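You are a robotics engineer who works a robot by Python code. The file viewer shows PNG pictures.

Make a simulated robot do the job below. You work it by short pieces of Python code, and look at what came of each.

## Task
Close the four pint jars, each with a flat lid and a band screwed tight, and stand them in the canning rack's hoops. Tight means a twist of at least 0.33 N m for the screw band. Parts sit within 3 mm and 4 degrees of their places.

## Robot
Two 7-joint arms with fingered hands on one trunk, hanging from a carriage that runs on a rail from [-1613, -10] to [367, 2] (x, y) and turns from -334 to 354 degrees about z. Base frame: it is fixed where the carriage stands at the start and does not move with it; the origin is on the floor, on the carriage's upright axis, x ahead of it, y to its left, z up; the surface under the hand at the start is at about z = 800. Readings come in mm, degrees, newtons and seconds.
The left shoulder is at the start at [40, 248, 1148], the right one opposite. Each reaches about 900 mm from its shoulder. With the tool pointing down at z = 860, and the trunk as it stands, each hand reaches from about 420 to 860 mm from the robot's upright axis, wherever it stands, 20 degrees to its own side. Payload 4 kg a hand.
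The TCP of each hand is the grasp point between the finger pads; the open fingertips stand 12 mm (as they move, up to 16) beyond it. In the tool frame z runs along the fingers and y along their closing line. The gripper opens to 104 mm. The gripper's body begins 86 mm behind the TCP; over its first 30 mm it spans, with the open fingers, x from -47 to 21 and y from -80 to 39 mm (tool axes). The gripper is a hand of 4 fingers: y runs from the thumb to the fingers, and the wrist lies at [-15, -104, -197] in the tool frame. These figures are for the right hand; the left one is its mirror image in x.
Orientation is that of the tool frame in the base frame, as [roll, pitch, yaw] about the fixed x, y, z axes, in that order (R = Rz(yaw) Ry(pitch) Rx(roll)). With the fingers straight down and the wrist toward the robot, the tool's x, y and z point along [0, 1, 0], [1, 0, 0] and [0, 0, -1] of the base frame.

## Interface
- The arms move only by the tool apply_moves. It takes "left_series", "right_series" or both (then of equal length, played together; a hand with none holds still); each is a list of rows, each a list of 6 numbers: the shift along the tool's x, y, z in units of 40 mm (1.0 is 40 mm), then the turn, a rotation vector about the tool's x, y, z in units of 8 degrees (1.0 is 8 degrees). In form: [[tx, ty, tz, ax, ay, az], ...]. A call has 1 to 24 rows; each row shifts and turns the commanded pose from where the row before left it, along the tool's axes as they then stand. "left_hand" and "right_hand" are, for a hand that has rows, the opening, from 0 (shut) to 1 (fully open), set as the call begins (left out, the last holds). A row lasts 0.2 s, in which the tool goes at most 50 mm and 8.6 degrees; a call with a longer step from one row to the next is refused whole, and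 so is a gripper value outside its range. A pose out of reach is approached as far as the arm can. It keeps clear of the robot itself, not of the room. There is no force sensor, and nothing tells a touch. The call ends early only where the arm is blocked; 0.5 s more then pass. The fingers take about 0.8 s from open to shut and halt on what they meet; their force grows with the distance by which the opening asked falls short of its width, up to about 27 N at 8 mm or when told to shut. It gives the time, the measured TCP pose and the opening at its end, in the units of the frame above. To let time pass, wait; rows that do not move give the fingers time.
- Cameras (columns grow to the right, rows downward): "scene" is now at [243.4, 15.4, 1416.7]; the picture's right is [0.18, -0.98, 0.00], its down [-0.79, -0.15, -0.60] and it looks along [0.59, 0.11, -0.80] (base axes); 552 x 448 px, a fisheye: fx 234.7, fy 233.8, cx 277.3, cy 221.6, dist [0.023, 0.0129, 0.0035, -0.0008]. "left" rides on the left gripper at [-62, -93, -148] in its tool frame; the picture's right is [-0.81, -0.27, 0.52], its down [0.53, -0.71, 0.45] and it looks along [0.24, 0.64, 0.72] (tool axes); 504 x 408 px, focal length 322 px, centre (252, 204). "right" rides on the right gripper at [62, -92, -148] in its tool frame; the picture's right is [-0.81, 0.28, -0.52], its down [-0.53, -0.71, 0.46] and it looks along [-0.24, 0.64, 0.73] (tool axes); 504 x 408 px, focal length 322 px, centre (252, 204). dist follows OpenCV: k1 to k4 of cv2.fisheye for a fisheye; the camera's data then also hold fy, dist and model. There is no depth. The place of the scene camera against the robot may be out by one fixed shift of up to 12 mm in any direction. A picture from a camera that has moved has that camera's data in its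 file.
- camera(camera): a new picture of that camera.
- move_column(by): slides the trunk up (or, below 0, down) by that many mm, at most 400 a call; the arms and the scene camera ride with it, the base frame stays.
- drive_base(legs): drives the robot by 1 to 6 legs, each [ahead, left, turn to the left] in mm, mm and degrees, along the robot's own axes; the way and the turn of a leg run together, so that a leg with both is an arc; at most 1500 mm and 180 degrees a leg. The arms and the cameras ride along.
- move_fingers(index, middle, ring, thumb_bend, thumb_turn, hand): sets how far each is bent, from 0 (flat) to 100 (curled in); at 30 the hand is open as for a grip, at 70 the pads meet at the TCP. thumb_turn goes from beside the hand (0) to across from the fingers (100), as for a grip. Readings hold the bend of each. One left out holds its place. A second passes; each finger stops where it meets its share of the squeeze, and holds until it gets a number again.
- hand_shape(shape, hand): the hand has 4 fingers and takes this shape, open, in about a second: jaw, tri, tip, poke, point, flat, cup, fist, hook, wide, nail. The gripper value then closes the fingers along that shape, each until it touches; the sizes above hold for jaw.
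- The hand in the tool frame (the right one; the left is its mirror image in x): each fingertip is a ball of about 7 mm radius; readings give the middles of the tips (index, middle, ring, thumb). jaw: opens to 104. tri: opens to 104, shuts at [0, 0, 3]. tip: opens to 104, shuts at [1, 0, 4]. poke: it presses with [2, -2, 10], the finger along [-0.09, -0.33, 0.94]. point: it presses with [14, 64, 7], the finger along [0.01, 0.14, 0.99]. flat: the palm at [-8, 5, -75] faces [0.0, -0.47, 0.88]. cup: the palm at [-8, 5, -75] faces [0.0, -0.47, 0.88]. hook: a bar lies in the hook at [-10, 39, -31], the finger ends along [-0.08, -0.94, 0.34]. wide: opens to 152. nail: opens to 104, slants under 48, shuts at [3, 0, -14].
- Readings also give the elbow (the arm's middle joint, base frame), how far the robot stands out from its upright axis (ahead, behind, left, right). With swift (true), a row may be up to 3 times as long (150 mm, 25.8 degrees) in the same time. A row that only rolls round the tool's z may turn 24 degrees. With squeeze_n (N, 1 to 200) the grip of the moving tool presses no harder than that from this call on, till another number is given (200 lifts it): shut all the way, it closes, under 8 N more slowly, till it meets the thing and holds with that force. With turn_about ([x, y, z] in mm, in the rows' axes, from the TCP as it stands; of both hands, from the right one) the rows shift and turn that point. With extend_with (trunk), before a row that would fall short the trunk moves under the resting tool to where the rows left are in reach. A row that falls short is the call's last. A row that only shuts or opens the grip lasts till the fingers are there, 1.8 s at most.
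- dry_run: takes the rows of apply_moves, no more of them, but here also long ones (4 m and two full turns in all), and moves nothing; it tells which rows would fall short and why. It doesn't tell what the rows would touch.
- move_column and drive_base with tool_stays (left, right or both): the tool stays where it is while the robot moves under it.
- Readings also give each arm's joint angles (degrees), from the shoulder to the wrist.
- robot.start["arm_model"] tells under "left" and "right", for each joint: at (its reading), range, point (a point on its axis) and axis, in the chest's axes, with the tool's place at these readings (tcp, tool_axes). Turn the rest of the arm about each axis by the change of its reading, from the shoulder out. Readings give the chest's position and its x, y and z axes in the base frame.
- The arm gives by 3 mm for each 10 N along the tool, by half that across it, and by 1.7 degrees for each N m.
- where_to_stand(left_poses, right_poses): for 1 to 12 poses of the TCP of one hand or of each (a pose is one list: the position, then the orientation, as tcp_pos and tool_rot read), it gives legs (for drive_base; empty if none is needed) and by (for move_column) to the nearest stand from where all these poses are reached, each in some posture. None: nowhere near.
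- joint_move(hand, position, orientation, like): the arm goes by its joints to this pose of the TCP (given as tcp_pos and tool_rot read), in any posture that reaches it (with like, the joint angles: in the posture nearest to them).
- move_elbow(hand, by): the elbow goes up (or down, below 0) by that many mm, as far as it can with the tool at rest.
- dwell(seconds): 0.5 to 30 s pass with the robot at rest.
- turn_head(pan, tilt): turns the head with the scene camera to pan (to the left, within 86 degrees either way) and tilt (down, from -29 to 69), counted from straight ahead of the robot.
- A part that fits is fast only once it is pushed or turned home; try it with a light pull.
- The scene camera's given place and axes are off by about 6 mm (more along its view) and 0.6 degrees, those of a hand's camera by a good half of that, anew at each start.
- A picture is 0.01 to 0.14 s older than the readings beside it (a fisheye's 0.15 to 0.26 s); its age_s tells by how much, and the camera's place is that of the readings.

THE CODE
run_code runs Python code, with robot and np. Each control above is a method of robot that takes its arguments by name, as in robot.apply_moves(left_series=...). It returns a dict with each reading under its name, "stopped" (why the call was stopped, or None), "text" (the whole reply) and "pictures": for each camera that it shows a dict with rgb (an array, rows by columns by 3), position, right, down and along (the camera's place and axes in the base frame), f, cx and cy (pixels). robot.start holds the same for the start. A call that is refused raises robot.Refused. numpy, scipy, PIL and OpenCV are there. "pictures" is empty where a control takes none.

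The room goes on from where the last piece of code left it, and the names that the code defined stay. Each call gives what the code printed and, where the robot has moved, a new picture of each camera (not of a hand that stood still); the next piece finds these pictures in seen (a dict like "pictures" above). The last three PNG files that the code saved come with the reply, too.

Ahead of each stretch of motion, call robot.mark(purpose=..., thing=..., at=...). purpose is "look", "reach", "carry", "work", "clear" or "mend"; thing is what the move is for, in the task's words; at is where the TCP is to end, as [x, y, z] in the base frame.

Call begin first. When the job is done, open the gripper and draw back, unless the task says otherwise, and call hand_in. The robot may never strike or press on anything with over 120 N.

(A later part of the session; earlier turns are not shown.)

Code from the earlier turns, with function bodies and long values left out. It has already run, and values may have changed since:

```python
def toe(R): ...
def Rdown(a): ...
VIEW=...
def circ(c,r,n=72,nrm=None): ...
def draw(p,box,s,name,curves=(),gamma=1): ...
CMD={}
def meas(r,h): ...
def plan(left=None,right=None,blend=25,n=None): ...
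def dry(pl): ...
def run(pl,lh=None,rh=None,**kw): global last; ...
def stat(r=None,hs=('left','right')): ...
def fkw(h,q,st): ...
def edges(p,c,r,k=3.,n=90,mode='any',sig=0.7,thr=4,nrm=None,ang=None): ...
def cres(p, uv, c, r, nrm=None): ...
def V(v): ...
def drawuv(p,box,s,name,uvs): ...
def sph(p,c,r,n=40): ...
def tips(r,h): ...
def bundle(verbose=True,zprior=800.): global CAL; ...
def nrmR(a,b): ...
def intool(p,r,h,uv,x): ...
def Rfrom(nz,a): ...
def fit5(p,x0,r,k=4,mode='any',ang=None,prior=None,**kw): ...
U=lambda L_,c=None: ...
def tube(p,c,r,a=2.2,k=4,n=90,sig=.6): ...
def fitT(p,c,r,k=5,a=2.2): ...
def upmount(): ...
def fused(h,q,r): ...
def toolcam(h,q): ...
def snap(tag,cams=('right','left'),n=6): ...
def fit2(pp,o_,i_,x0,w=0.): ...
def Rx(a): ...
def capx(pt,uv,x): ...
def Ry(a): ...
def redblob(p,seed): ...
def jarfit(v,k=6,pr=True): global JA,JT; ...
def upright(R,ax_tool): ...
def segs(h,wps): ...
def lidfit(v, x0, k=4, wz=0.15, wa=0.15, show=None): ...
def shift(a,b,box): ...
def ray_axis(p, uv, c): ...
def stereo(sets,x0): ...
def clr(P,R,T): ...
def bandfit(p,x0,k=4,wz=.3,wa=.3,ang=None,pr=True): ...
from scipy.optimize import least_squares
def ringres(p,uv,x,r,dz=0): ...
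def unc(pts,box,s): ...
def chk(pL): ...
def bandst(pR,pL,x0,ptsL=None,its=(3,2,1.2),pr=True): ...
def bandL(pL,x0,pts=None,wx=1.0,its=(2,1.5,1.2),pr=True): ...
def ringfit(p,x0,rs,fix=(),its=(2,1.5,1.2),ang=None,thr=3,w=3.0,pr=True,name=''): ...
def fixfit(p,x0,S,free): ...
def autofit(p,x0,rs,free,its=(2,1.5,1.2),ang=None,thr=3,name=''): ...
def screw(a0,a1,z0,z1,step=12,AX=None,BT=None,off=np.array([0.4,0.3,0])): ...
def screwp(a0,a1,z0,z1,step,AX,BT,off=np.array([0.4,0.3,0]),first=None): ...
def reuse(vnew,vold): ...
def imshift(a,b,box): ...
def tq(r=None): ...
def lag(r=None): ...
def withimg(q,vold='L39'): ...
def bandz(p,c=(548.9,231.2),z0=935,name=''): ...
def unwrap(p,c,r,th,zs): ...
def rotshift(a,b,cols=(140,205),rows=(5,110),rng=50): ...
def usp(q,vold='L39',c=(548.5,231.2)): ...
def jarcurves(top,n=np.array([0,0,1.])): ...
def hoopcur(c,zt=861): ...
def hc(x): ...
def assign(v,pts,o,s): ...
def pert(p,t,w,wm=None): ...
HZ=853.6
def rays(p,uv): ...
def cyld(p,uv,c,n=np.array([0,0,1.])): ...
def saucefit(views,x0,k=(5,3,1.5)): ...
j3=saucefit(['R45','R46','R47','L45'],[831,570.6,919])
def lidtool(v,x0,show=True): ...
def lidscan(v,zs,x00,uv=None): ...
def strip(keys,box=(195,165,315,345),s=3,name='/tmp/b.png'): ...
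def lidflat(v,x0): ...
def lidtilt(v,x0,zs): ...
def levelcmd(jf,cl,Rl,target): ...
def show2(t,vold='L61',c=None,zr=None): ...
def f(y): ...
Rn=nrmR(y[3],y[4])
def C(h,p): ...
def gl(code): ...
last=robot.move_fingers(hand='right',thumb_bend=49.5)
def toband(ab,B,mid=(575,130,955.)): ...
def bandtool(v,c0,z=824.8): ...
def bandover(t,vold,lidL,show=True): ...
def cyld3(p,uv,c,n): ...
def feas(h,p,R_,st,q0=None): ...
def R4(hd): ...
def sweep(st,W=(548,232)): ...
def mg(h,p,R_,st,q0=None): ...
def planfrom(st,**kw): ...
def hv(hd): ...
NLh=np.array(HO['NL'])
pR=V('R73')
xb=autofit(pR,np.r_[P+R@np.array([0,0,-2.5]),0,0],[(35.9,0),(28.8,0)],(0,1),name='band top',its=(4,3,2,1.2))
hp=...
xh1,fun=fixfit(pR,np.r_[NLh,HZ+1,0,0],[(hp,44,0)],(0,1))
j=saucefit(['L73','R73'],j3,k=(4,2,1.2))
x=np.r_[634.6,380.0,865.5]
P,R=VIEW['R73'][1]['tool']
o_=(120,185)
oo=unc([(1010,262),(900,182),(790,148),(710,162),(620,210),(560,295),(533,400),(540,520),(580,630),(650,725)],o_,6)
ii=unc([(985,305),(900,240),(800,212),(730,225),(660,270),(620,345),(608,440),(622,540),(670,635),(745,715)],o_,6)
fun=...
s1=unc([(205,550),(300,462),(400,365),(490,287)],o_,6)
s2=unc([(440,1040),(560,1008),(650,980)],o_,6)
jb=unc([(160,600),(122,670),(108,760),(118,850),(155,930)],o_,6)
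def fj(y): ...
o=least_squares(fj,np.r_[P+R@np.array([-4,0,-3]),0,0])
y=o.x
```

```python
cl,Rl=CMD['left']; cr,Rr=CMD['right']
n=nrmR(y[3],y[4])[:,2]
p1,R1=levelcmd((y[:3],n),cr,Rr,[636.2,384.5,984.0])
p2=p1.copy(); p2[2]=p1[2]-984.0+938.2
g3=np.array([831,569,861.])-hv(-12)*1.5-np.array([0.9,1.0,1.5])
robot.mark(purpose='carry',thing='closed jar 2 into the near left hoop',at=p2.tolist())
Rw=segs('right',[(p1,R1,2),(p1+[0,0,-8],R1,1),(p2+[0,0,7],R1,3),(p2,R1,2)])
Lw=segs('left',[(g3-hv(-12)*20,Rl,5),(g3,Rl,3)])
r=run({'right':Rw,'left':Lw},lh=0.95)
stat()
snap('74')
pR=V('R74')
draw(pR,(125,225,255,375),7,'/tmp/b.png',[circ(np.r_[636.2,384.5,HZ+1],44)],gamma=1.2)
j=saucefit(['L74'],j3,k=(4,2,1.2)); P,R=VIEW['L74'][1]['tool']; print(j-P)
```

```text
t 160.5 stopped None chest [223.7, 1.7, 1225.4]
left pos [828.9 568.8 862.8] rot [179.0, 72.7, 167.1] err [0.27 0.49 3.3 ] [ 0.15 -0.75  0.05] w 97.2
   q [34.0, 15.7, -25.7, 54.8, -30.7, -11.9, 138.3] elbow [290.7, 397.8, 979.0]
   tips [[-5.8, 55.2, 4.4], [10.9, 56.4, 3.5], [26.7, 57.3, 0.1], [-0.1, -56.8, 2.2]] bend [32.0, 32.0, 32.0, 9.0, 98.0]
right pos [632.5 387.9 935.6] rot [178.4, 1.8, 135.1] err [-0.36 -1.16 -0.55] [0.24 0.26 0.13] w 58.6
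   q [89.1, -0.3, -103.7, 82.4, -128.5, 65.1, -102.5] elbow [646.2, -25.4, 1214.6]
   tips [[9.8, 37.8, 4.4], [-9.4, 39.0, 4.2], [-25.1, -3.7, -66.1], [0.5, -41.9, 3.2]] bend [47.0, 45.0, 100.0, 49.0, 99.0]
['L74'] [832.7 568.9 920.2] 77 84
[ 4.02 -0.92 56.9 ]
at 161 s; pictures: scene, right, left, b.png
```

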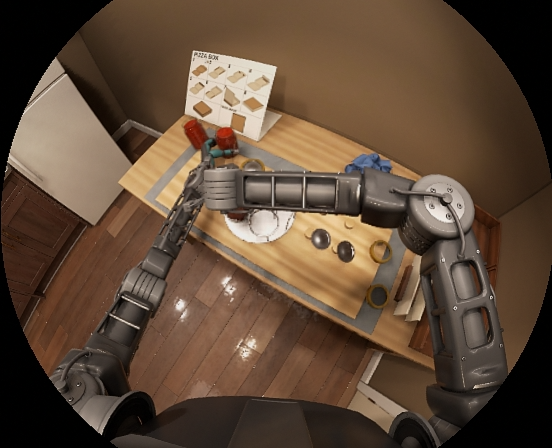

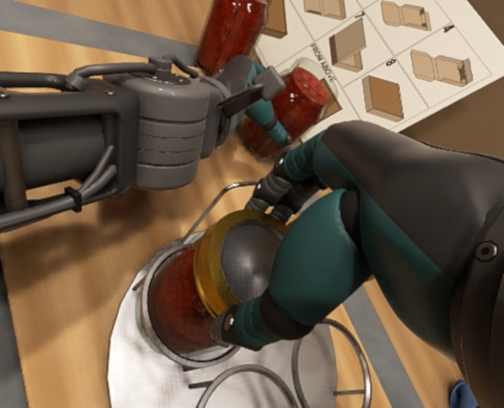

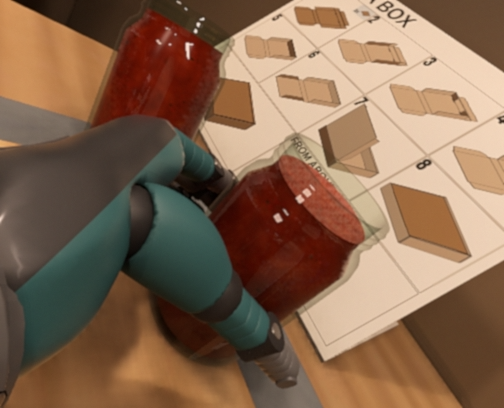

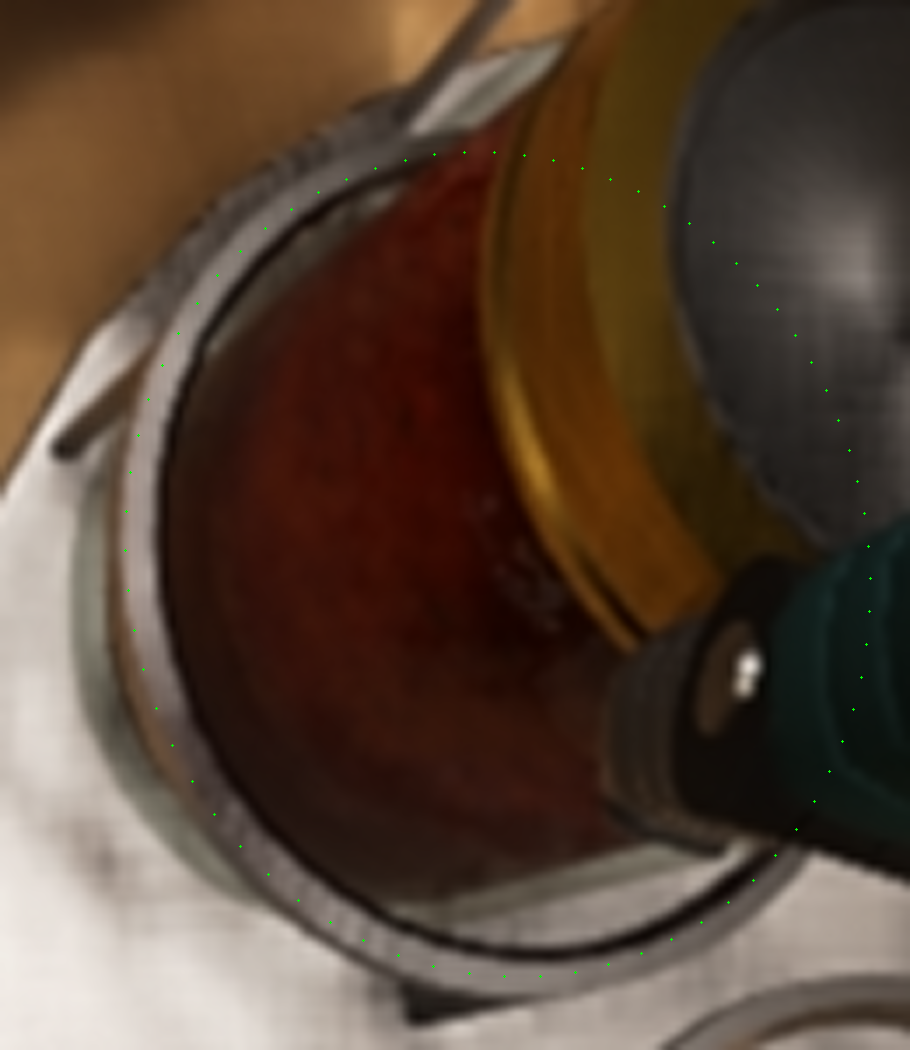

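```python
P,R=VIEW['R74'][1]['tool']; o_=(125,225)
hp=unc([(440,148),(350,175),(260,235),(190,320),(150,430),(140,560),(165,700),(225,825),(320,920),(430,965),(540,977),(650,955),(750,895)],o_,7)
xh1,fun=fixfit(pR,np.r_[NLh,HZ+1,0,0],[(hp,44,0)],(0,1)); print('hoop',np.round(xh1[:2],1),np.round(fun,1))
xh2,fun=fixfit(pR,np.r_[NLh,HZ+1,0,0],[(hp,44,0)],(0,1,2)); print('hoop',np.round(xh2[:3],1),np.round(fun,1))
xb=autofit(pR,np.r_[P+R@np.array([-6.6,1.3,-1.9]),0,0],[(35.9,0),(28.8,0)],(0,1),name='band top',its=(2,1.2)); print(R.T@(xb[:3]-P))
oo=edges(pR,xb[:3],35.9,k=1.2,thr=4); ii=edges(pR,xb[:3],28.8,k=1.2,thr=4)
s1=unc([(460,92),(520,53)],o_,7); s2=unc([(450,920),(570,895),(700,860)],o_,7); jb=unc([(88,495),(73,580),(80,690),(120,790),(190,870),(260,915)],o_,7)
o=least_squares(fj,xb,loss='cauchy',f_scale=0.5); y=o.x; print(np.round(y,1),np.round(o.fun[-11:],1),'foot',y[:3]-122*nrmR(y[3],y[4])[:,2])
```

```text
hoop [637.1 383.9] [-1.4 -1.1 -0.9 -0.9 -0.   0.6  0.3 -0.7 -1.1 -0.1  0.2 -0.  -0.3]
hoop [636.1 384.2 857.6] [-0.1  0.  -0.  -0.2  0.3  0.6  0.1 -1.1 -1.5 -0.4  0.   0.1  0.1]
band top [636.73 385.19 938.3    0.     0.  ] inl 83 of 109
[-5.8   1.47 -1.92]
[636.7 385.2 938.    0.6   0.6] [ 1.2  0.3 -0.7  0.1  0.1  0.   0.4  0.1 -0.  -0.  -0.3] foot [635.31 386.55 816.03]
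at 161 s; pictures: none, as the robot has not moved
```

```python
cl,Rl=CMD['left']; cr,Rr=CMD['right']
n=nrmR(y[3],y[4])[:,2]
p1,R1=levelcmd((y[:3],n),cr,Rr,[636.5,384.1,y[2]])
robot.mark(purpose='carry',thing='closed jar 2 into the near left hoop',at=p1.tolist())
gl_=cl+np.array([1.5,-0.5,-1.0])
r=run({'right':[(p1+[0,0,1.8],R1),(p1+[0,0,0.5],R1),(p1+[0,0,-2.2],R1)],'left':[(gl_,Rl)]*3},lh=0.0,squeeze_n=200)
stat()
snap('75')
pR=V('R75')
draw(pR,(125,225,255,375),7,'/tmp/b.png',[circ(np.r_[636.6,384.0,HZ+2],44),circ(np.r_[636.6,384.0,818.5],37.8)],gamma=1.2)
```

```text
t 161.7 stopped None chest [223.9, 2.3, 1225.5]
left pos [829.3 570.2 861.8] rot [179.1, 72.4, 167.6] err [-0.83  2.39  3.3 ] [ 0.18 -0.45  0.46] w 81.1
   q [34.2, 15.3, -25.2, 54.0, -31.2, -11.6, 138.3] elbow [294.4, 398.4, 981.7]
   tips [[-6.8, 43.2, 3.8], [11.6, 42.1, 4.6], [27.5, 39.8, 0.5], [-0.1, -55.2, 2.8]] bend [43.0, 43.0, 45.0, 34.0, 98.0]
right pos [632.4 388.4 935.1] rot [178.2, 2.9, 135.0] err [-0.32  0.45  1.23] [ 0.25 -0.02  0.04] w 58.6
   q [89.3, -0.8, -104.0, 82.3, -128.6, 65.7, -102.5] elbow [644.0, -23.6, 1214.1]
   tips [[9.8, 37.8, 4.4], [-9.4, 39.0, 4.2], [-25.1, -3.7, -66.1], [0.5, -41.9, 3.2]] bend [47.0, 45.0, 100.0, 49.0, 99.0]
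at 162 s; pictures: scene, left, b.png
```

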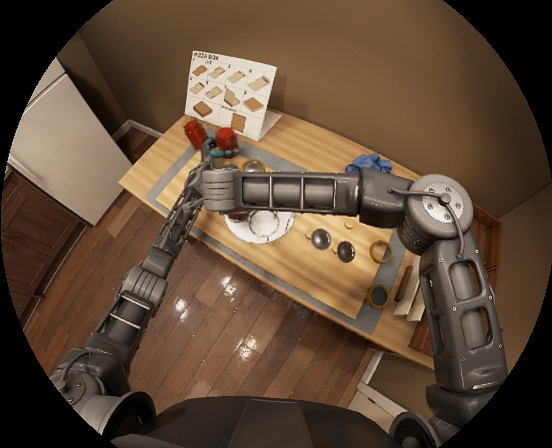

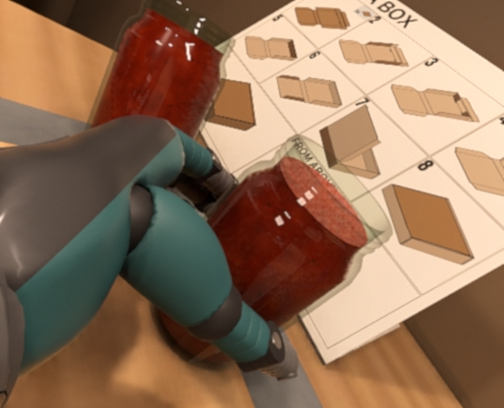

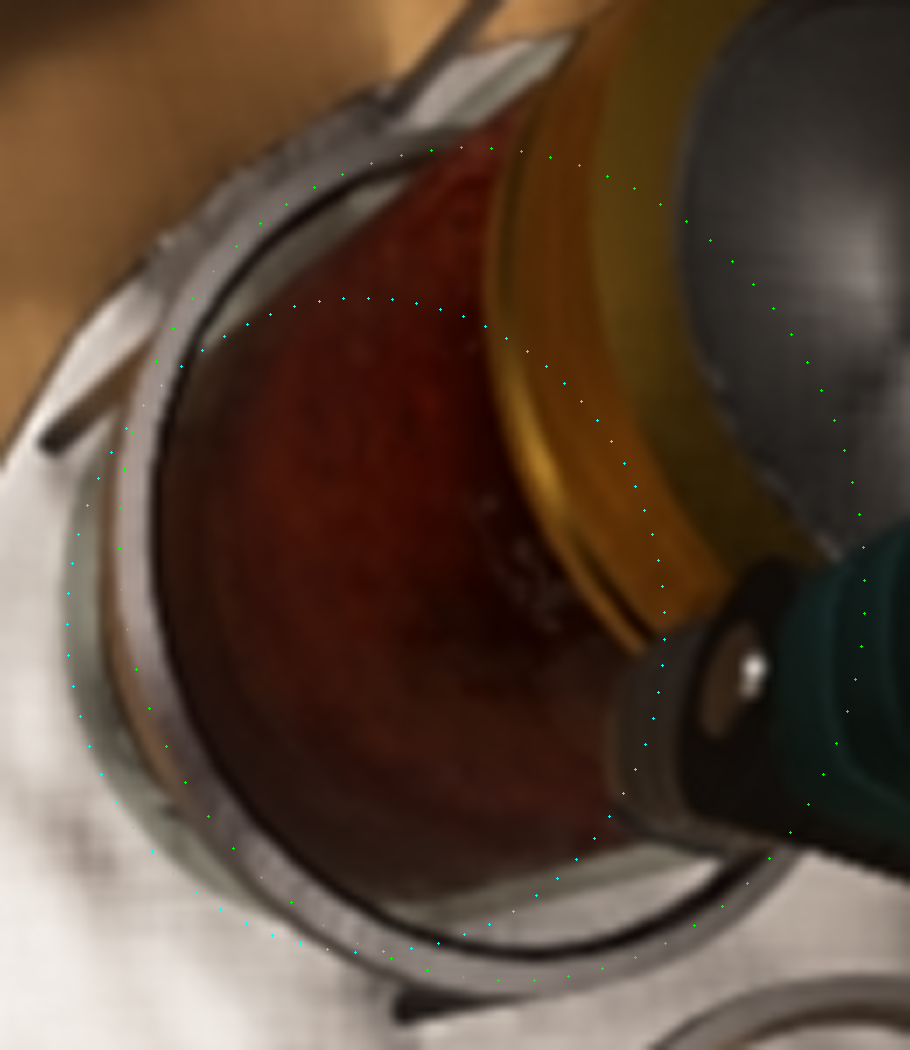

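```python
def hoopcheck(v,o_,s,hp,s1_,s2_,jb_,bt0,c0):
    global oo,ii,s1,s2,jb,pR
    pR=V(v); P,R=VIEW[v][1]['tool']
    xh1,fun=fixfit(pR,np.r_[c0,HZ+2,0,0],[(unc(hp,o_,s),44,0)],(0,1)); print('hoop',np.round(xh1[:2],1),np.round(fun,1))
    xb=autofit(pR,np.r_[P+R@np.array(bt0),0,0],[(35.9,0),(28.8,0)],(0,1),name='band top',its=(3,2,1.2)); print(R.T@(xb[:3]-P))
    oo=edges(pR,xb[:3],35.9,k=1.2,thr=4); ii=edges(pR,xb[:3],28.8,k=1.2,thr=4)
    s1=unc(s1_,o_,s); s2=unc(s2_,o_,s); jb=unc(jb_,o_,s)
    o=least_squares(fj,xb,loss='cauchy',f_scale=0.5); y=o.x; ft=y[:3]-122*nrmR(y[3],y[4])[:,2]
    print(np.round(y,1),np.round(o.fun[-(len(s1)+len(s2)+len(jb)):],1),'foot',ft,'foot-hoop',ft[:2]-xh1[:2],'top-hoop',y[:2]-xh1[:2])
    return y,xh1
y,xh1=hoopcheck('R75',(125,225),7,[(440,143),(350,170),(255,232),(185,318),(143,430),(135,560),(160,700),(222,825),(318,920),(430,963),(540,975),(650,953),(750,893)],[(450,92),(510,50)],[(450,925),(570,898),(700,864)],[(82,490),(63,580),(70,690),(115,795),(185,870),(260,915)],(-5.8,1.5,-1.9),NLh)
q=robot.camera(camera='left'); print(q['left_fingertips'],q['left_bend'],q['t'] if 't' in q else '')
```

```text
hoop [637.7 384. ] [-0.6 -0.2 -0.2 -0.2  0.2  0.7  0.2 -0.7 -1.2 -0.  -0.  -0.5 -1. ]
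band top [637.67 385.45 937.69   0.     0.  ] inl 83 of 105
[-6.14  1.59 -1.88]
[637.5 385.4 937.6   0.2   0.4] [ 1.7  1.1  0.   0.5  0.5  0.2  0.2 -0.1 -0.1  0.2  0.1] foot [636.6  385.92 815.65] foot-hoop [-1.08  1.89] top-hoop [-0.15  1.4 ]
Traceback (most recent call last):
  File "code175", line 13, in <module>
    q=robot.camera(camera='left'); print(q['left_fingertips'],q['left_bend'],q['t'] if 't' in q else '')
                                         ~^^^^^^^^^^^^^^^^^^^
KeyError: 'left_fingertips'
at 162 s; pictures: none, as the robot has not moved
```

```python
def multifit(views,x0,rs,its=(3,2,1.2),name='',free=(0,1,2,3,4)):
    x=np.array(x0,float); VV_={v:V(v) for v in views}
    for k in its:
        Rn=nrmR(x[3],x[4])
        S=[(VV_[v],edges(VV_[v],x[:3]+Rn[:,2]*dz,r,k=k,nrm=Rn,thr=4,n=90),r,dz) for v in views for r,dz in rs]
        S=[s for s in S if len(s[1])]
        def f_(vv):
            y=x.copy(); y[list(free)]=vv
            return np.concatenate([ringres(p,uv,y,r,dz) for p,uv,r,dz in S])
        o=least_squares(f_,x[list(free)],loss='cauchy',f_scale=0.5); x[list(free)]=o.x
    print(name,np.round(x,1),(abs(o.fun)<0.8).sum(),len(o.fun)); return x
LNL=multifit(['R44','R72','R48','R50','R67','L66','R65'],[691.4,117.3,824.3,17.6,2.7],[(33,0)],name='NL')
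LNR=multifit(['R44','R72','R48','R55','R60'],[693,28,824.3,18,0],[(33,0)],name='NR',its=(5,3,2,1.2))
def lidc(x): 
    Rn=nrmR(x[3],x[4]); return np.vstack([circ(x[:3],33,nrm=Rn)])
cur=[np.vstack([lidc(LNL),lidc(LNR)]),np.vstack([circ(np.array([691.8,155.4,825.5]),16),circ(np.array([692.7,60.9,825.5]),16),circ(np.array([691.8,155.4,810.5]),16),circ(np.array([692.7,60.9,810.5]),16)])]
draw(V('R72'),(100,70,240,175),7,'/tmp/a.png',cur,gamma=0.8)
draw(V('R55'),(0,150,240,408),4,'/tmp/b.png',cur,gamma=0.8)
draw(V('L66'),(320,270,450,408),7,'/tmp/c.png',cur,gamma=0.8)
```

```text
NL [691.4 117.2 821.3  17.4   3.5] 288 323
NR [694.4  32.5 820.6  20.7   3.4] 216 260
at 162 s; pictures: a.png, b.png, c.png
```

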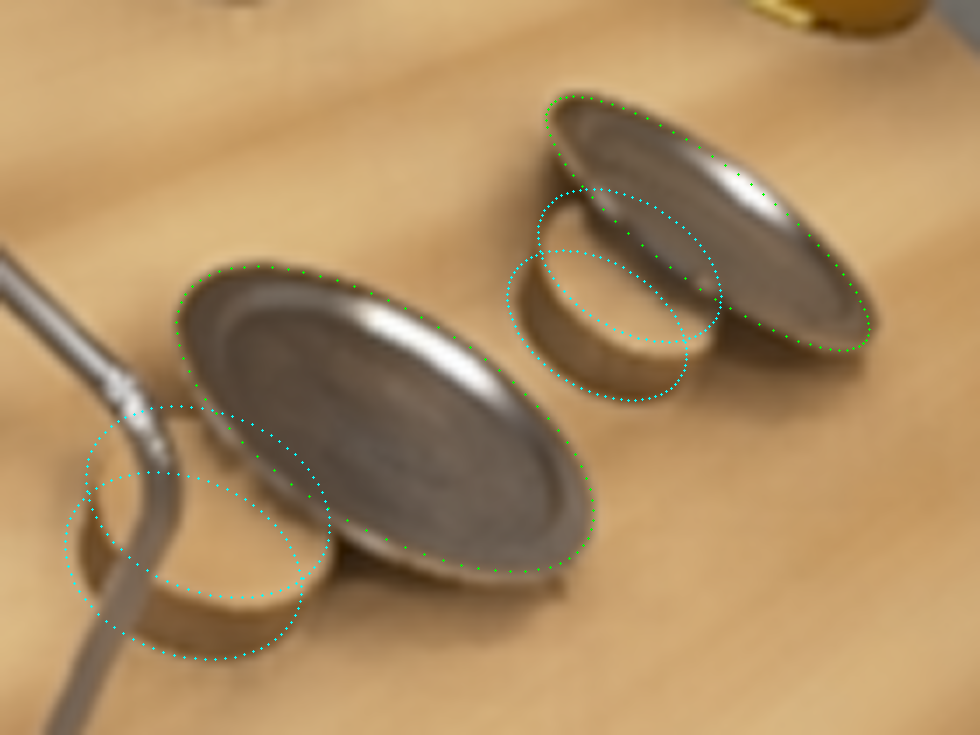

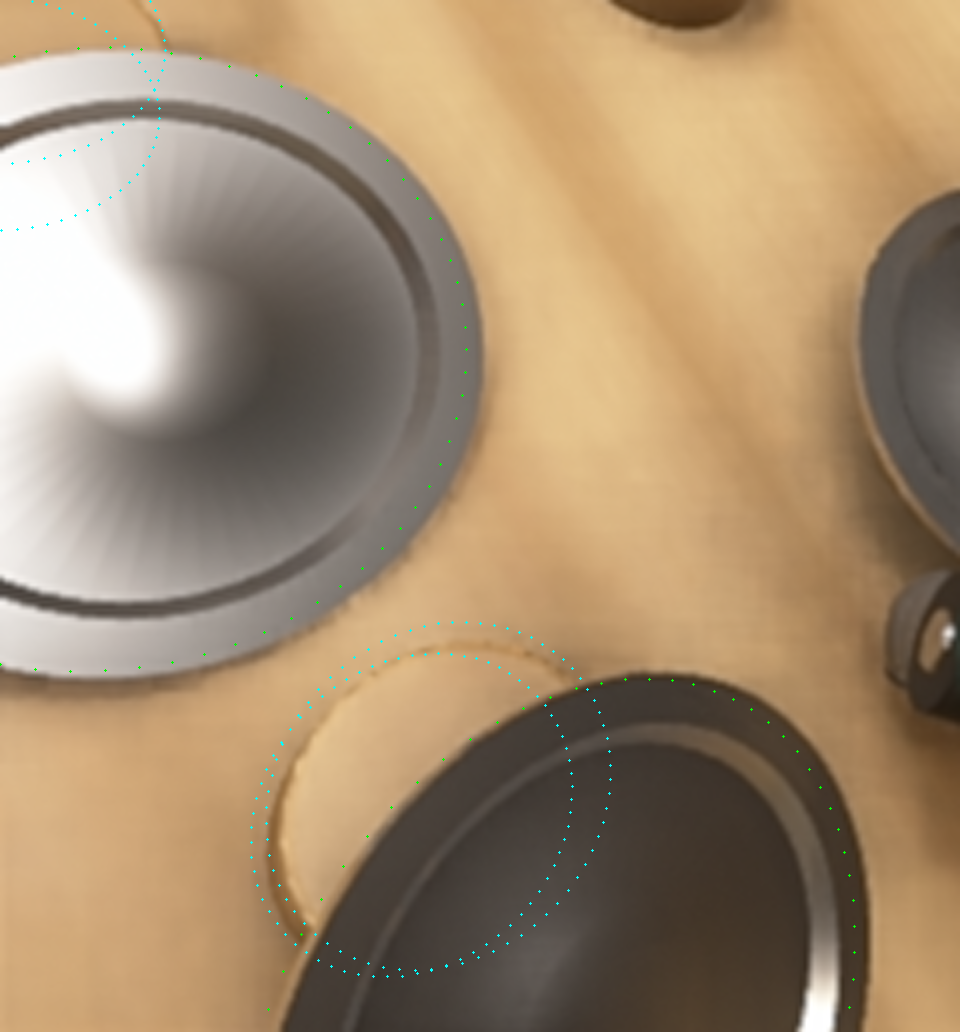

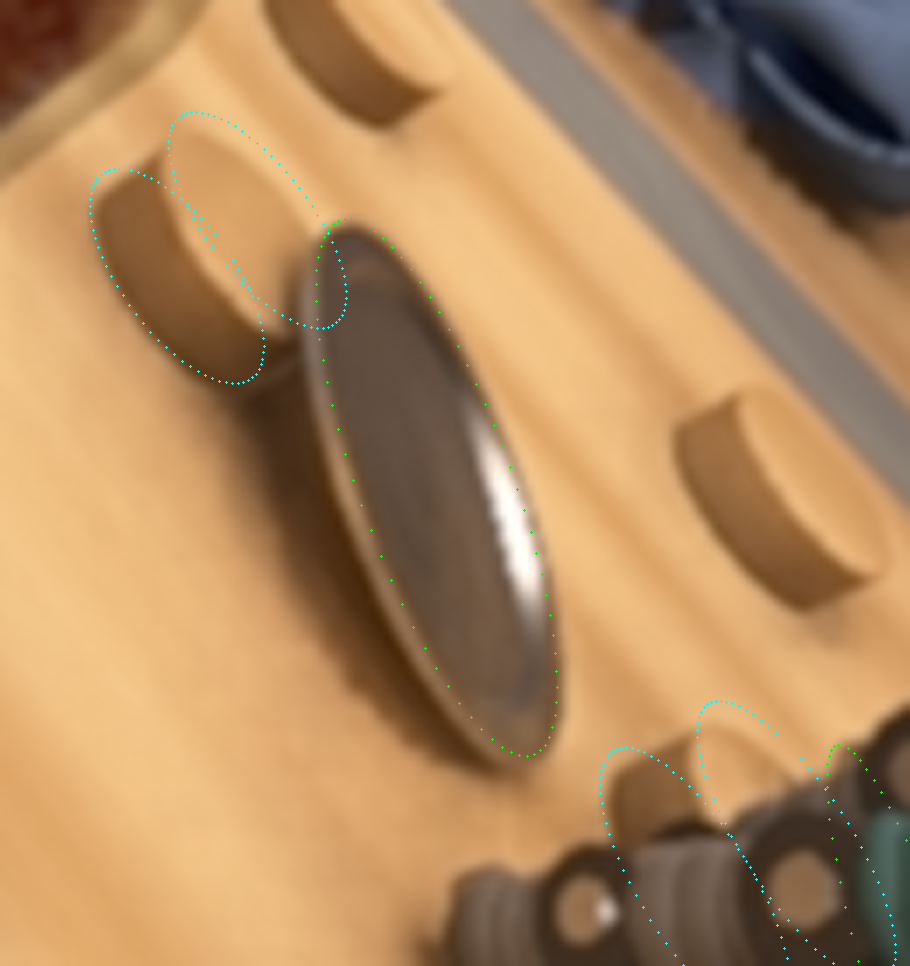

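```python
cl,Rl=CMD['left']; cr,Rr=CMD['right']
robot.mark(purpose='clear',thing='jar 2 in its hoop',at=(cr+[0,0,45]).tolist())
r=run({'right':[(cr+[0,0,1.5],Rr),(cr+[0,0,2.5],Rr)]},rh=0.86)
stat()
cr,Rr=CMD['right']
RV=Rdown(-7)
VC=np.array([4.5,0,3.6])
hov=np.array([691.4,95.0,848.])-RV@VC
pl=plan(right=[(cr+[0,0,42],Rr),(np.array([660,230,965.]),Rdown(20)),(hov+[0,10,45],Rdown(-3)),(hov,RV,1.6)],blend=18)
print(len(pl['right']),dry(pl)); print([np.round(p).tolist() for p,_ in pl['right']])
```

```text
t 163.0 stopped None chest [223.9, 2.3, 1225.4]
left pos [829.9 570.7 862. ] rot [178.6, 72.5, 166.9] err [-0.23  2.89  3.5 ] [ 0.31 -0.58  0.23] w 77.0
   q [34.0, 15.2, -25.0, 54.2, -31.6, -11.6, 138.3] elbow [291.7, 394.1, 979.4]
   tips [[-5.4, 40.5, 4.5], [10.9, 39.7, 3.7], [28.0, 38.8, -0.9], [0.2, -46.4, 3.6]] bend [45.0, 45.0, 45.0, 36.0, 99.0]
right pos [632.9 387.8 935.9] rot [178.1, 3.0, 135.0] err [ 0.18 -0.15 -0.47] [ 0.25 -0.16  0.05] w 92.3
   q [89.4, -0.7, -104.1, 82.4, -128.7, 65.8, -102.4] elbow [649.3, -26.0, 1215.2]
   tips [[9.5, 51.6, 3.9], [-8.8, 52.9, 4.4], [-25.8, -4.8, -60.9], [0.0, -54.8, 2.9]] bend [35.0, 35.0, 99.0, 35.0, 98.0]
11 every row is in reach
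right fingertips at the last pose, as now bent (base frame): [[743.0, 92.0, 848.0], [742.0, 75.0, 848.0], [683.0, 66.0, 912.0], [636.0, 97.0, 848.0]]
[[633.0, 387.0, 967.0], [637.0, 363.0, 976.0], [644.0, 324.0, 973.0], [651.0, 284.0, 970.0], [658.0, 241.0, 966.0], [667.0, 202.0, 950.0], [675.0, 165.0, 931.0], [684.0, 129.0, 912.0], [691.0, 101.0, 893.0], [691.0, 95.0, 871.0], [691.0, 91.0, 852.0]]
at 163 s; pictures: scene, right
```

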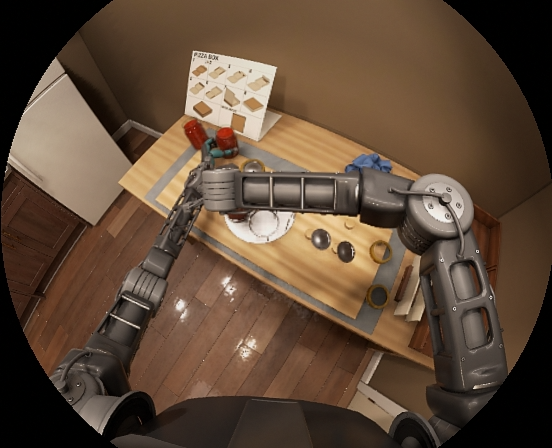

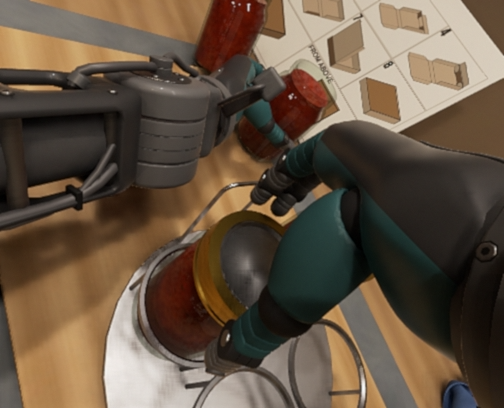

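```python
cl,Rl=CMD['left']
n_=len(pl['right'])
pl['left']=segs('left',[(cl,Rl,3),(cl+[0,0,12],Rl,3),(cl+[0,0,42],Rl,n_-6)])
robot.mark(purpose='reach',thing='leaning flat lid (right hand); jar 3 lifted (left hand)',at=hov.tolist())
r=run(pl)
stat()
snap('76')
JT=np.array([-54.9,2.37,-14.2]); JA=np.array([-54.3,0.39,-18.29]); JA/=np.linalg.norm(JA)
jf=jarfit('L76')
LNL=multifit(['R76'],LNL,[(33,0)],name='NL',free=(0,1),its=(4,3,2))
Rn=nrmR(LNL[3],LNL[4])
draw(V('R76'),(90,130,330,400),4,'/tmp/a.png',[circ(LNL[:3],33,nrm=Rn),circ(LNL[:3],27.8,nrm=Rn),np.vstack([circ(np.array([691.8,155.4,823.5]),15),circ(np.array([691.8,155.4,810]),15)])],gamma=0.7)
```

```text
t 165.7 stopped None chest [223.5, 1.6, 1225.4]
left pos [831.  568.8 902.9] rot [179.0, 72.2, 167.1] err [0.87 0.99 2.4 ] [ 0.26 -0.26  0.05] w 76.8
   q [35.7, 21.2, -32.1, 62.7, -19.3, -19.0, 134.4] elbow [279.7, 422.9, 989.6]
   tips [[-5.3, 40.2, 4.4], [11.8, 39.7, 3.8], [28.0, 38.8, -0.9], [1.5, -46.9, 4.0]] bend [45.0, 45.0, 46.0, 36.0, 99.0]
right pos [690.4  88.9 850.9] rot [-179.9, -0.4, 83.1] err [-0.45 -1.63 -0.7 ] [0.41 0.05 0.1 ] w 90.7
   q [84.0, 34.8, -113.7, 118.3, -139.1, 90.4, -52.2] elbow [696.5, -219.7, 1184.5]
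   tips [[8.4, 52.0, 3.9], [-8.9, 51.7, 4.0], [-24.5, -7.0, -55.5], [-0.1, -52.6, 3.1]] bend [35.0, 35.0, 95.0, 36.0, 98.0]
Traceback (most recent call last):
  File "code178", line 10, in <module>
    jf=jarfit('L76')
  File "code49", line 16, in jarfit
    n,x=best;ax=(NJ@nrmR(*x[3:]))[:,2];P,R=VIEW[v][1]['tool']
    ^^^
TypeError: cannot unpack non-iterable NoneType object
at 166 s; pictures: scene, right, left
```

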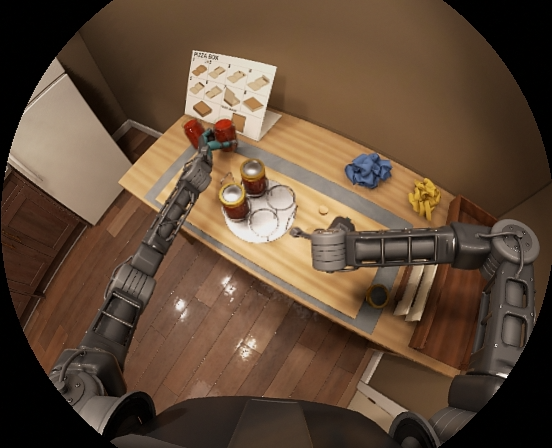

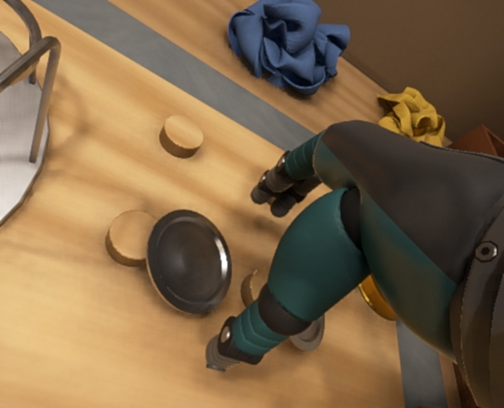

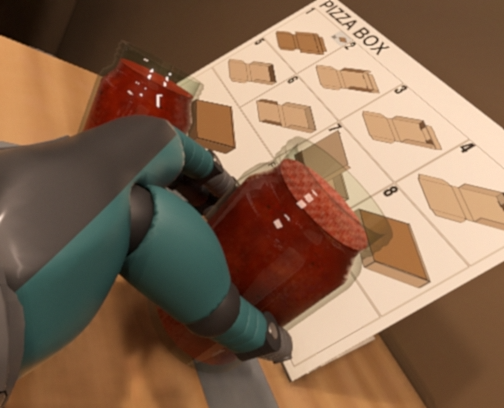

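```python
JT=np.array([-54.9,0.,-12.5]); JA=np.zeros(2)
jf=jarfit('L76')
pR=V('R76')
LNL=multifit(['R76'],LNL,[(33,0)],name='NL',free=(0,1),its=(5,3,2))
L2=autofit(pR,LNL,[(32.8,0),(27.8,0)],(0,1,2,3,4),its=(1.5,1.2),name='NL5')
Rn=nrmR(L2[3],L2[4])
draw(pR,(90,180,250,330),7,'/tmp/a.png',[circ(L2[:3],32.8,nrm=Rn),circ(L2[:3],27.8,nrm=Rn),np.vstack([circ(np.array([691.8,155.4,823.5]),15),circ(np.array([691.8,155.4,810]),15)])],gamma=0.7)
```

```text
L76 sauce tool [-55.23  -2.56 -12.42] axis [-54.68   0.08 -17.13] n 59 /60 | world [834.64 565.29 958.74] tilt deg [ 0.31 -0.28]
NL [692.8 115.8 821.3  17.4   3.5] 80 85
NL5 [692.07 116.24 822.82  16.91   3.21] inl 197 of 203
at 166 s; pictures: a.png
```

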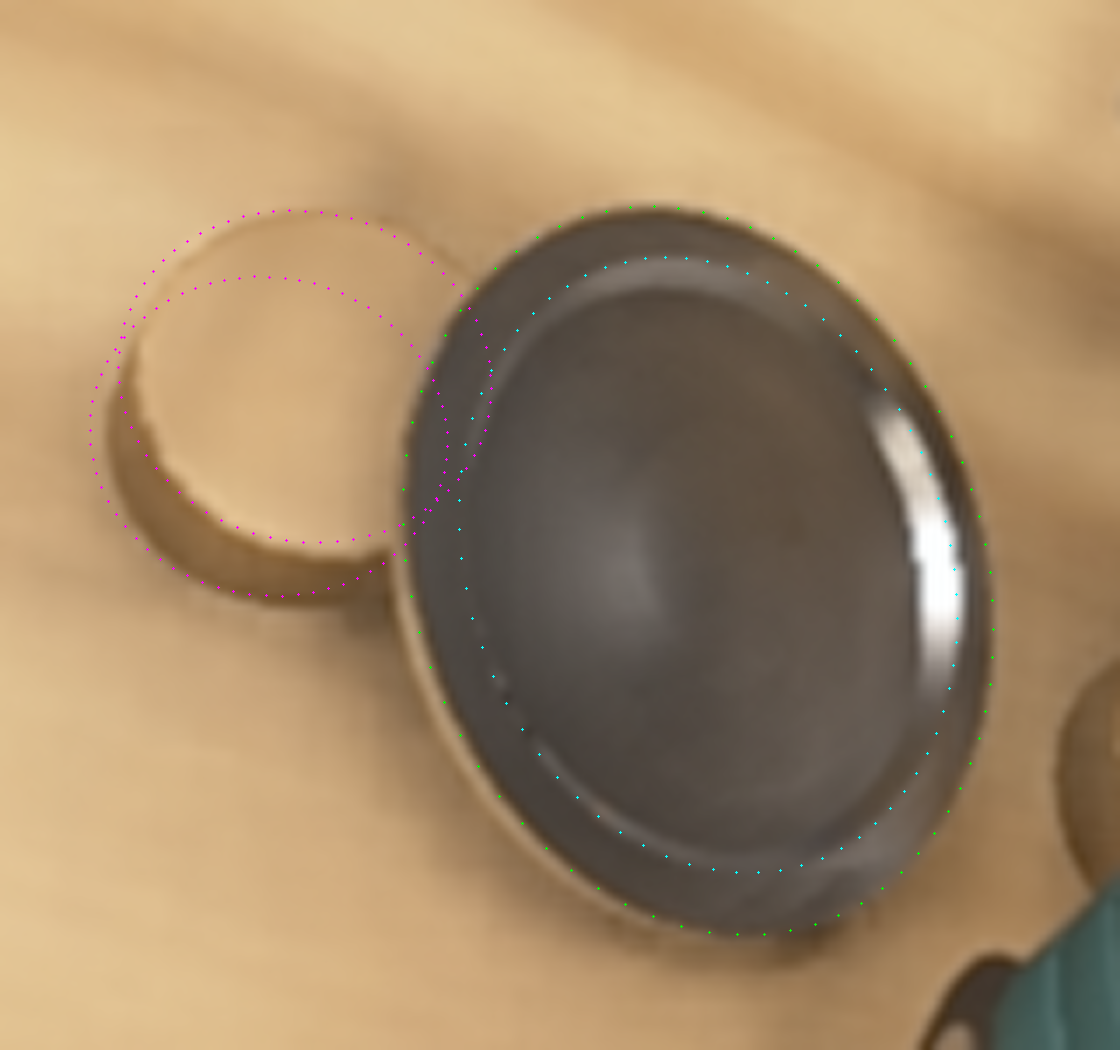

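```python
o_=(90,180)
tp_=unc([(175,265),(230,225),(310,208),(390,222),(470,275),(140,340),(137,400),(165,475),(230,535),(310,560),(380,552)],o_,7)
bt_=unc([(108,430),(125,510),(185,575),(280,605),(370,590)],o_,7)
for zb in (809,810.5):
    o=least_squares(lambda y: np.r_[cres(pR,tp_,np.r_[y[:2],y[2]],y[3]),cres(pR,bt_,np.r_[y[:2],zb],y[3])],[692,154,823,15]); print(zb,np.round(o.x,1),np.round(np.std(o.fun),2))
P,R=VIEW['R76'][1]['tool']; print(P,toe(R),CMD['right'][0])
```

```text
809 [693.  153.4 821.4  16. ] 0.38
810.5 [692.3 153.4 822.8  15.9] 0.38
[690.29  89.86 851.61] [180.    -0.39  83.09] [690.85  90.53 851.6 ]
at 166 s; pictures: none, as the robot has not moved
```

```python
cr,Rr=CMD['right']
robot.mark(purpose='mend',thing='leaning flat lid, push it back up its stand',at=[692,114,823])
p0=cr+np.array([1.2,0.2,-4]); p1=p0.copy(); p1[2]=823.7
r=run({'right':segs('right',[(p0,Rr,2),(p1+[0,0,6],Rr,2),(p1,Rr,2)])},rh=0.59)
stat(hs=('right',))
snap('77',('right',))
def lidpose(v,x0,its=(3,2,1.2),show=True,box=(110,150,330,380),s=4):
    p=V(v); P,R=VIEW[v][1]['tool']
    x=autofit(p,x0,[(32.8,0),(27.8,0)],(0,1),its=its[:2],name='')
    x=autofit(p,x,[(32.8,0),(27.8,0)],(0,1,2,3,4),its=(1.5,1.2),name='lid')
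    Rn=nrmR(x[3],x[4])
    for t in (0,1,3):
        b=P+R@np.array(last['right_fingertips'][t]); d=Rn.T@(b-x[:3]); print('   tip',t,'radial %.1f below top %.1f'%(np.hypot(d[0],d[1]),-d[2]),'z %.1f'%b[2])
    if show: draw(p,box,s,'/tmp/a.png',[circ(x[:3],32.8,nrm=Rn),circ(x[:3],27.8,nrm=Rn),circ(ST,16)],gamma=0.65)
    return x
ST=np.array([692.4,153.4,822.6])
L3=lidpose('R77',L2)
```

```text
t 167.3 stopped None chest [223.5, 1.7, 1225.4]
right pos [692.4  91.1 823.9] rot [-180.0, -0.3, 83.2] err [0.35 0.37 0.2 ] [ 0.3  -0.04  0.2 ] w 61.5
   q [81.4, 33.4, -115.3, 115.2, -141.6, 88.3, -51.3] elbow [694.9, -216.7, 1169.0]
   tips [[8.2, 39.0, 4.0], [-9.0, 37.8, 4.6], [-25.4, -6.2, -55.8], [-0.4, -39.5, 3.0]] bend [47.0, 47.0, 95.0, 46.0, 100.0]
 [691.86 117.2  822.82  16.91   3.21] inl 178 of 216
lid [692.44 117.02 821.91  16.86   3.04] inl 186 of 206
   tip 0 radial 44.4 below top -6.3 z 819.7
   tip 1 radial 52.0 below top -10.4 z 819.0
   tip 3 radial 45.3 below top -2.9 z 820.6
at 167 s; pictures: scene, right, a.png
```

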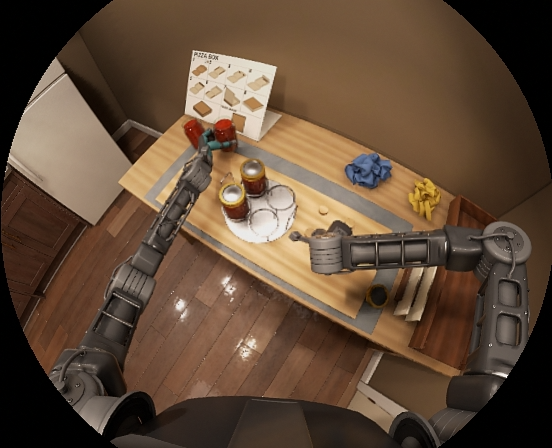

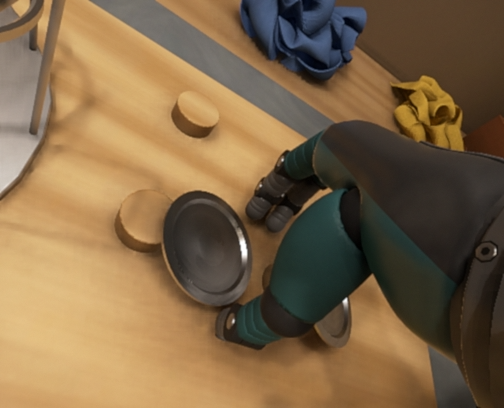

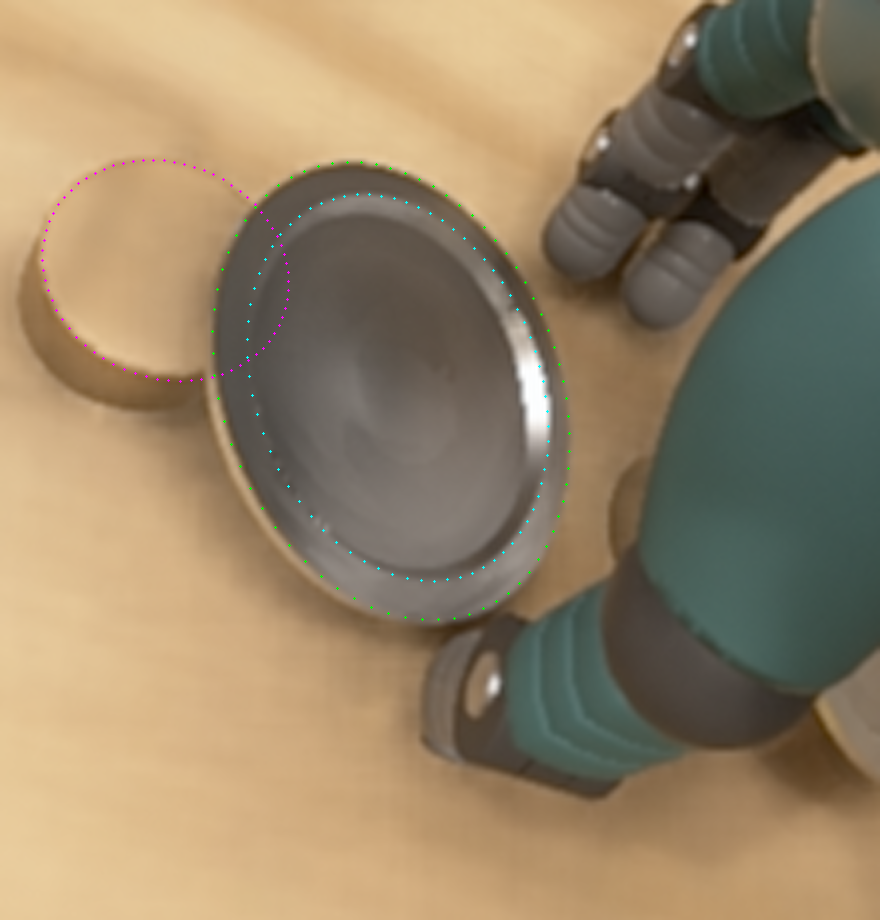

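```python
cr,Rr=CMD['right']
vc0=cr+Rr@VC
RV2=Rdown(2)@Ry(-2)
def vp(y,dz=-1.3,x=0,Rv=None):
    Rv=RV2 if Rv is None else Rv
    return np.array([vc0[0]+x,y,vc0[2]+dz])-Rv@VC
print(vc0)
robot.mark(purpose='mend',thing='leaning flat lid, push it back up its stand',at=vp(121).tolist())
r=run({'right':segs('right',[(vp(96,x=1.5),RV2,2),(vp(103,x=2),RV2,2),(vp(120,x=2),RV2,5)])},rh=0.555)
stat(hs=('right',))
snap('78',('right',))
L4=lidpose('R78',np.r_[692.4,133,825.5,24,2],its=(6,3,1.2))
```

```text
[692.6  95.2 820.1]
t 169.5 stopped None chest [223.6, 1.6, 1225.4]
right pos [694.9 115.1 822. ] rot [-179.8, 1.9, 91.8] err [ 0.15 -0.53 -0.55] [ 0.09  0.2  -0.21] w 58.2
   q [82.6, 30.5, -116.0, 112.3, -141.9, 84.2, -59.2] elbow [693.4, -196.0, 1174.6]
   tips [[9.1, 36.1, 4.6], [-9.3, 35.6, 4.1], [-25.4, -6.2, -55.8], [-0.3, -36.8, 2.6]] bend [48.0, 48.0, 95.0, 47.0, 100.0]
 [691.06 132.4  825.5   24.     2.  ] inl 44 of 164
lid [692.26 132.06 823.75  23.97   2.25] inl 59 of 95
   tip 0 radial 38.4 below top 2.0 z 816.9
   tip 1 radial 45.0 below top -6.5 z 818.0
   tip 3 radial 40.1 below top -2.2 z 819.4
at 170 s; pictures: scene, right, a.png
```

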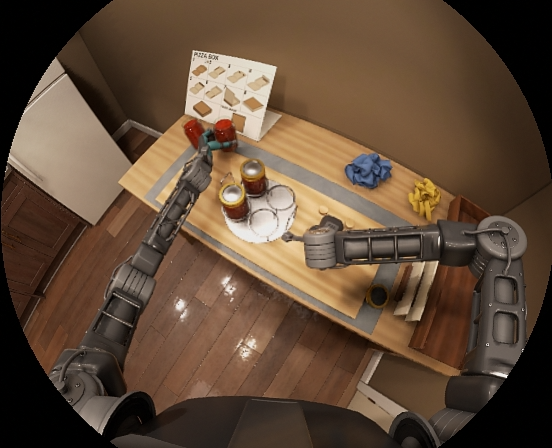

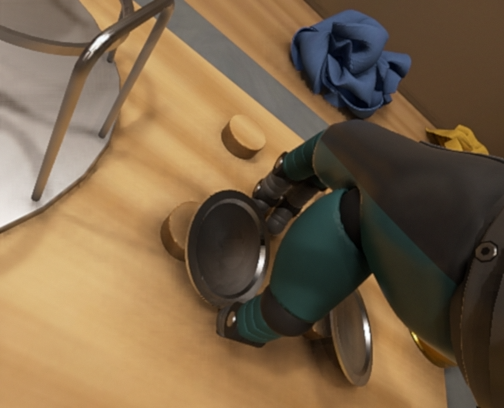

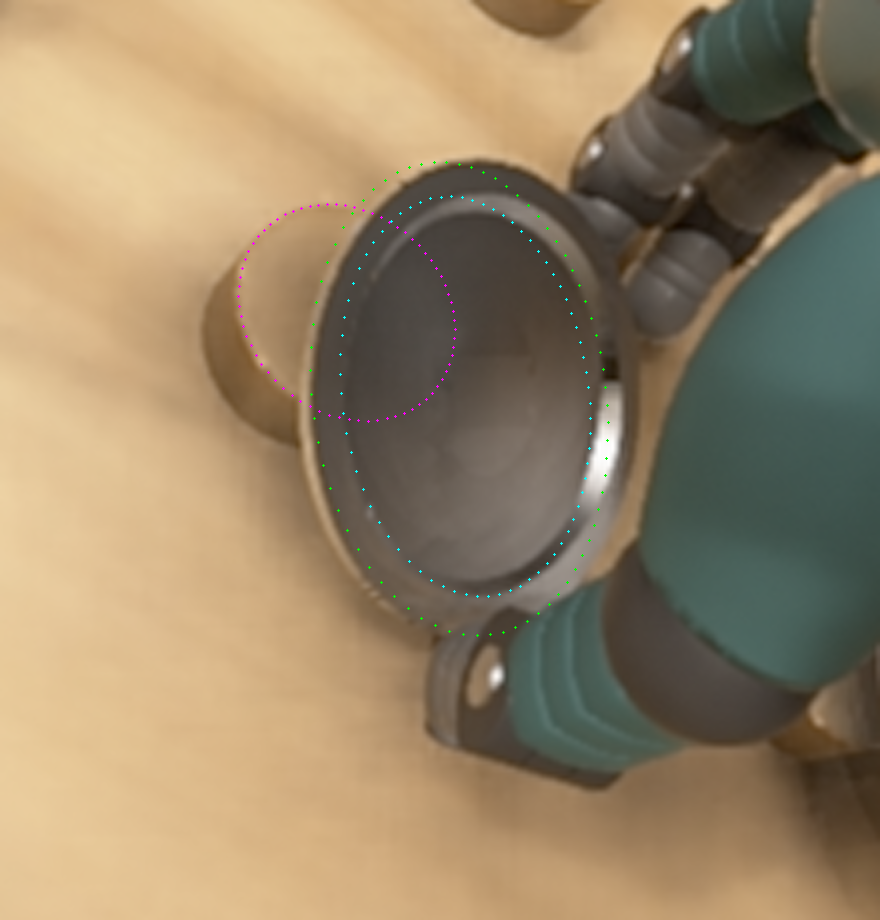

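```python
def lidpick(v,o_,s,oo_,ii_,x0):
    p=V(v); P,R=VIEW[v][1]['tool']
    S=[(unc(oo_,o_,s),32.8,0)]+([(unc(ii_,o_,s),27.8,0)] if ii_ else [])
    x,fun=fixfit(p,x0,S,(0,1,2,3,4)); print(np.round(x,1),np.round(np.std(fun),2))
    return x
x=lidpick('R78',(110,150),4,[(470,160),(410,182),(360,235),(325,310),(313,400),(322,490),(355,565),(410,618),(540,183),(595,245),(625,320),(636,410),(625,500),(595,570)],[(480,193),(420,212),(540,225),(590,310),(620,400),(610,490),(570,560),(480,598)],np.r_[692.4,130,825.5,24,-8])
L4=lidpose('R78',x,its=(1.5,1.2))
```

```text
[691.2 130.6 827.2  22.9  -4. ] 0.92
 [691.07 130.47 827.15  22.85  -3.95] inl 81 of 129
lid [693.07 130.03 824.85  22.93  -7.88] inl 181 of 192
   tip 0 radial 36.2 below top 10.2 z 816.9
   tip 1 radial 43.8 below top 2.0 z 818.0
   tip 3 radial 39.7 below top -6.3 z 819.4
at 170 s; pictures: a.png
```

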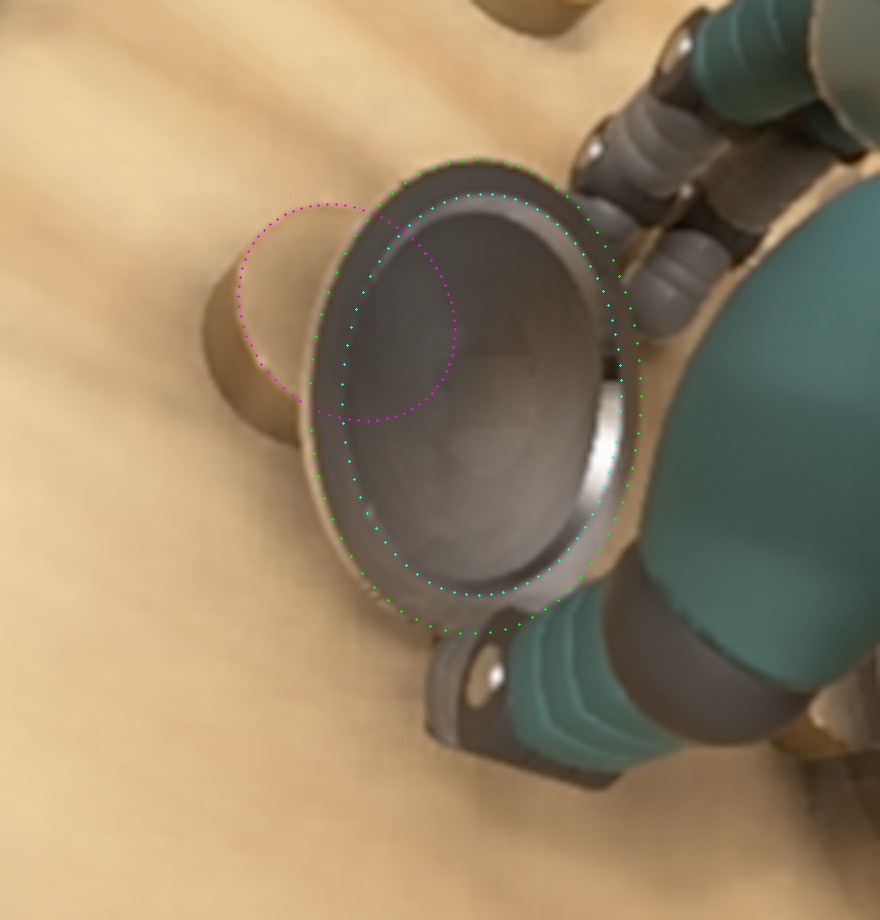

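```python
cr,Rr=CMD['right']
RP=Rdown(2)@Ry(-10); IT=np.array([8.7,52,3.9])
hp_=np.array([692.4,146,848.])-RP@IT
print(hp_)
w=segs('right',[(cr+[0,-1,0.5],Rr,1),(cr+[0,-1,22],Rdown(2)@Ry(-4),2),(hp_+[14,-3,2],RP,2),(hp_,RP,1)])
print(dry({'right':w}))
robot.mark(purpose='mend',thing='leaning flat lid, press it flat on its stand',at=hp_.tolist())
r=run({'right':w},rh=0.86)
stat(hs=('right',))
snap('79',('right',))
draw(V('R79'),(190,100,370,280),6,'/tmp/a.png',[circ(ST,16),circ(np.array([693,130,824.9]),32.8,nrm=nrmR(22,0))],gamma=0.65)
```

```text
[640.71 136.3  853.35]
every row is in reach
right fingertips at the last pose, as now bent (base frame): [[676.0, 146.0, 848.0], [677.0, 128.0, 851.0], [634.0, 121.0, 912.0], [604.0, 135.0, 850.0]]
t 171.5 stopped None chest [223.5, 1.7, 1225.4]
right pos [640.6 135.6 854.4] rot [179.9, 9.8, 92.1] err [-0.11 -0.7   1.05] [ 0.2  -0.09  0.12] w 91.0
   q [83.9, 20.3, -112.8, 112.5, -132.3, 97.3, -59.0] elbow [688.1, -137.8, 1179.9]
   tips [[9.0, 51.5, 3.6], [-10.0, 51.5, 3.6], [-25.4, -6.2, -55.8], [-0.8, -52.8, 2.6]] bend [35.0, 36.0, 95.0, 35.0, 98.0]
at 171 s; pictures: scene, right, a.png
```

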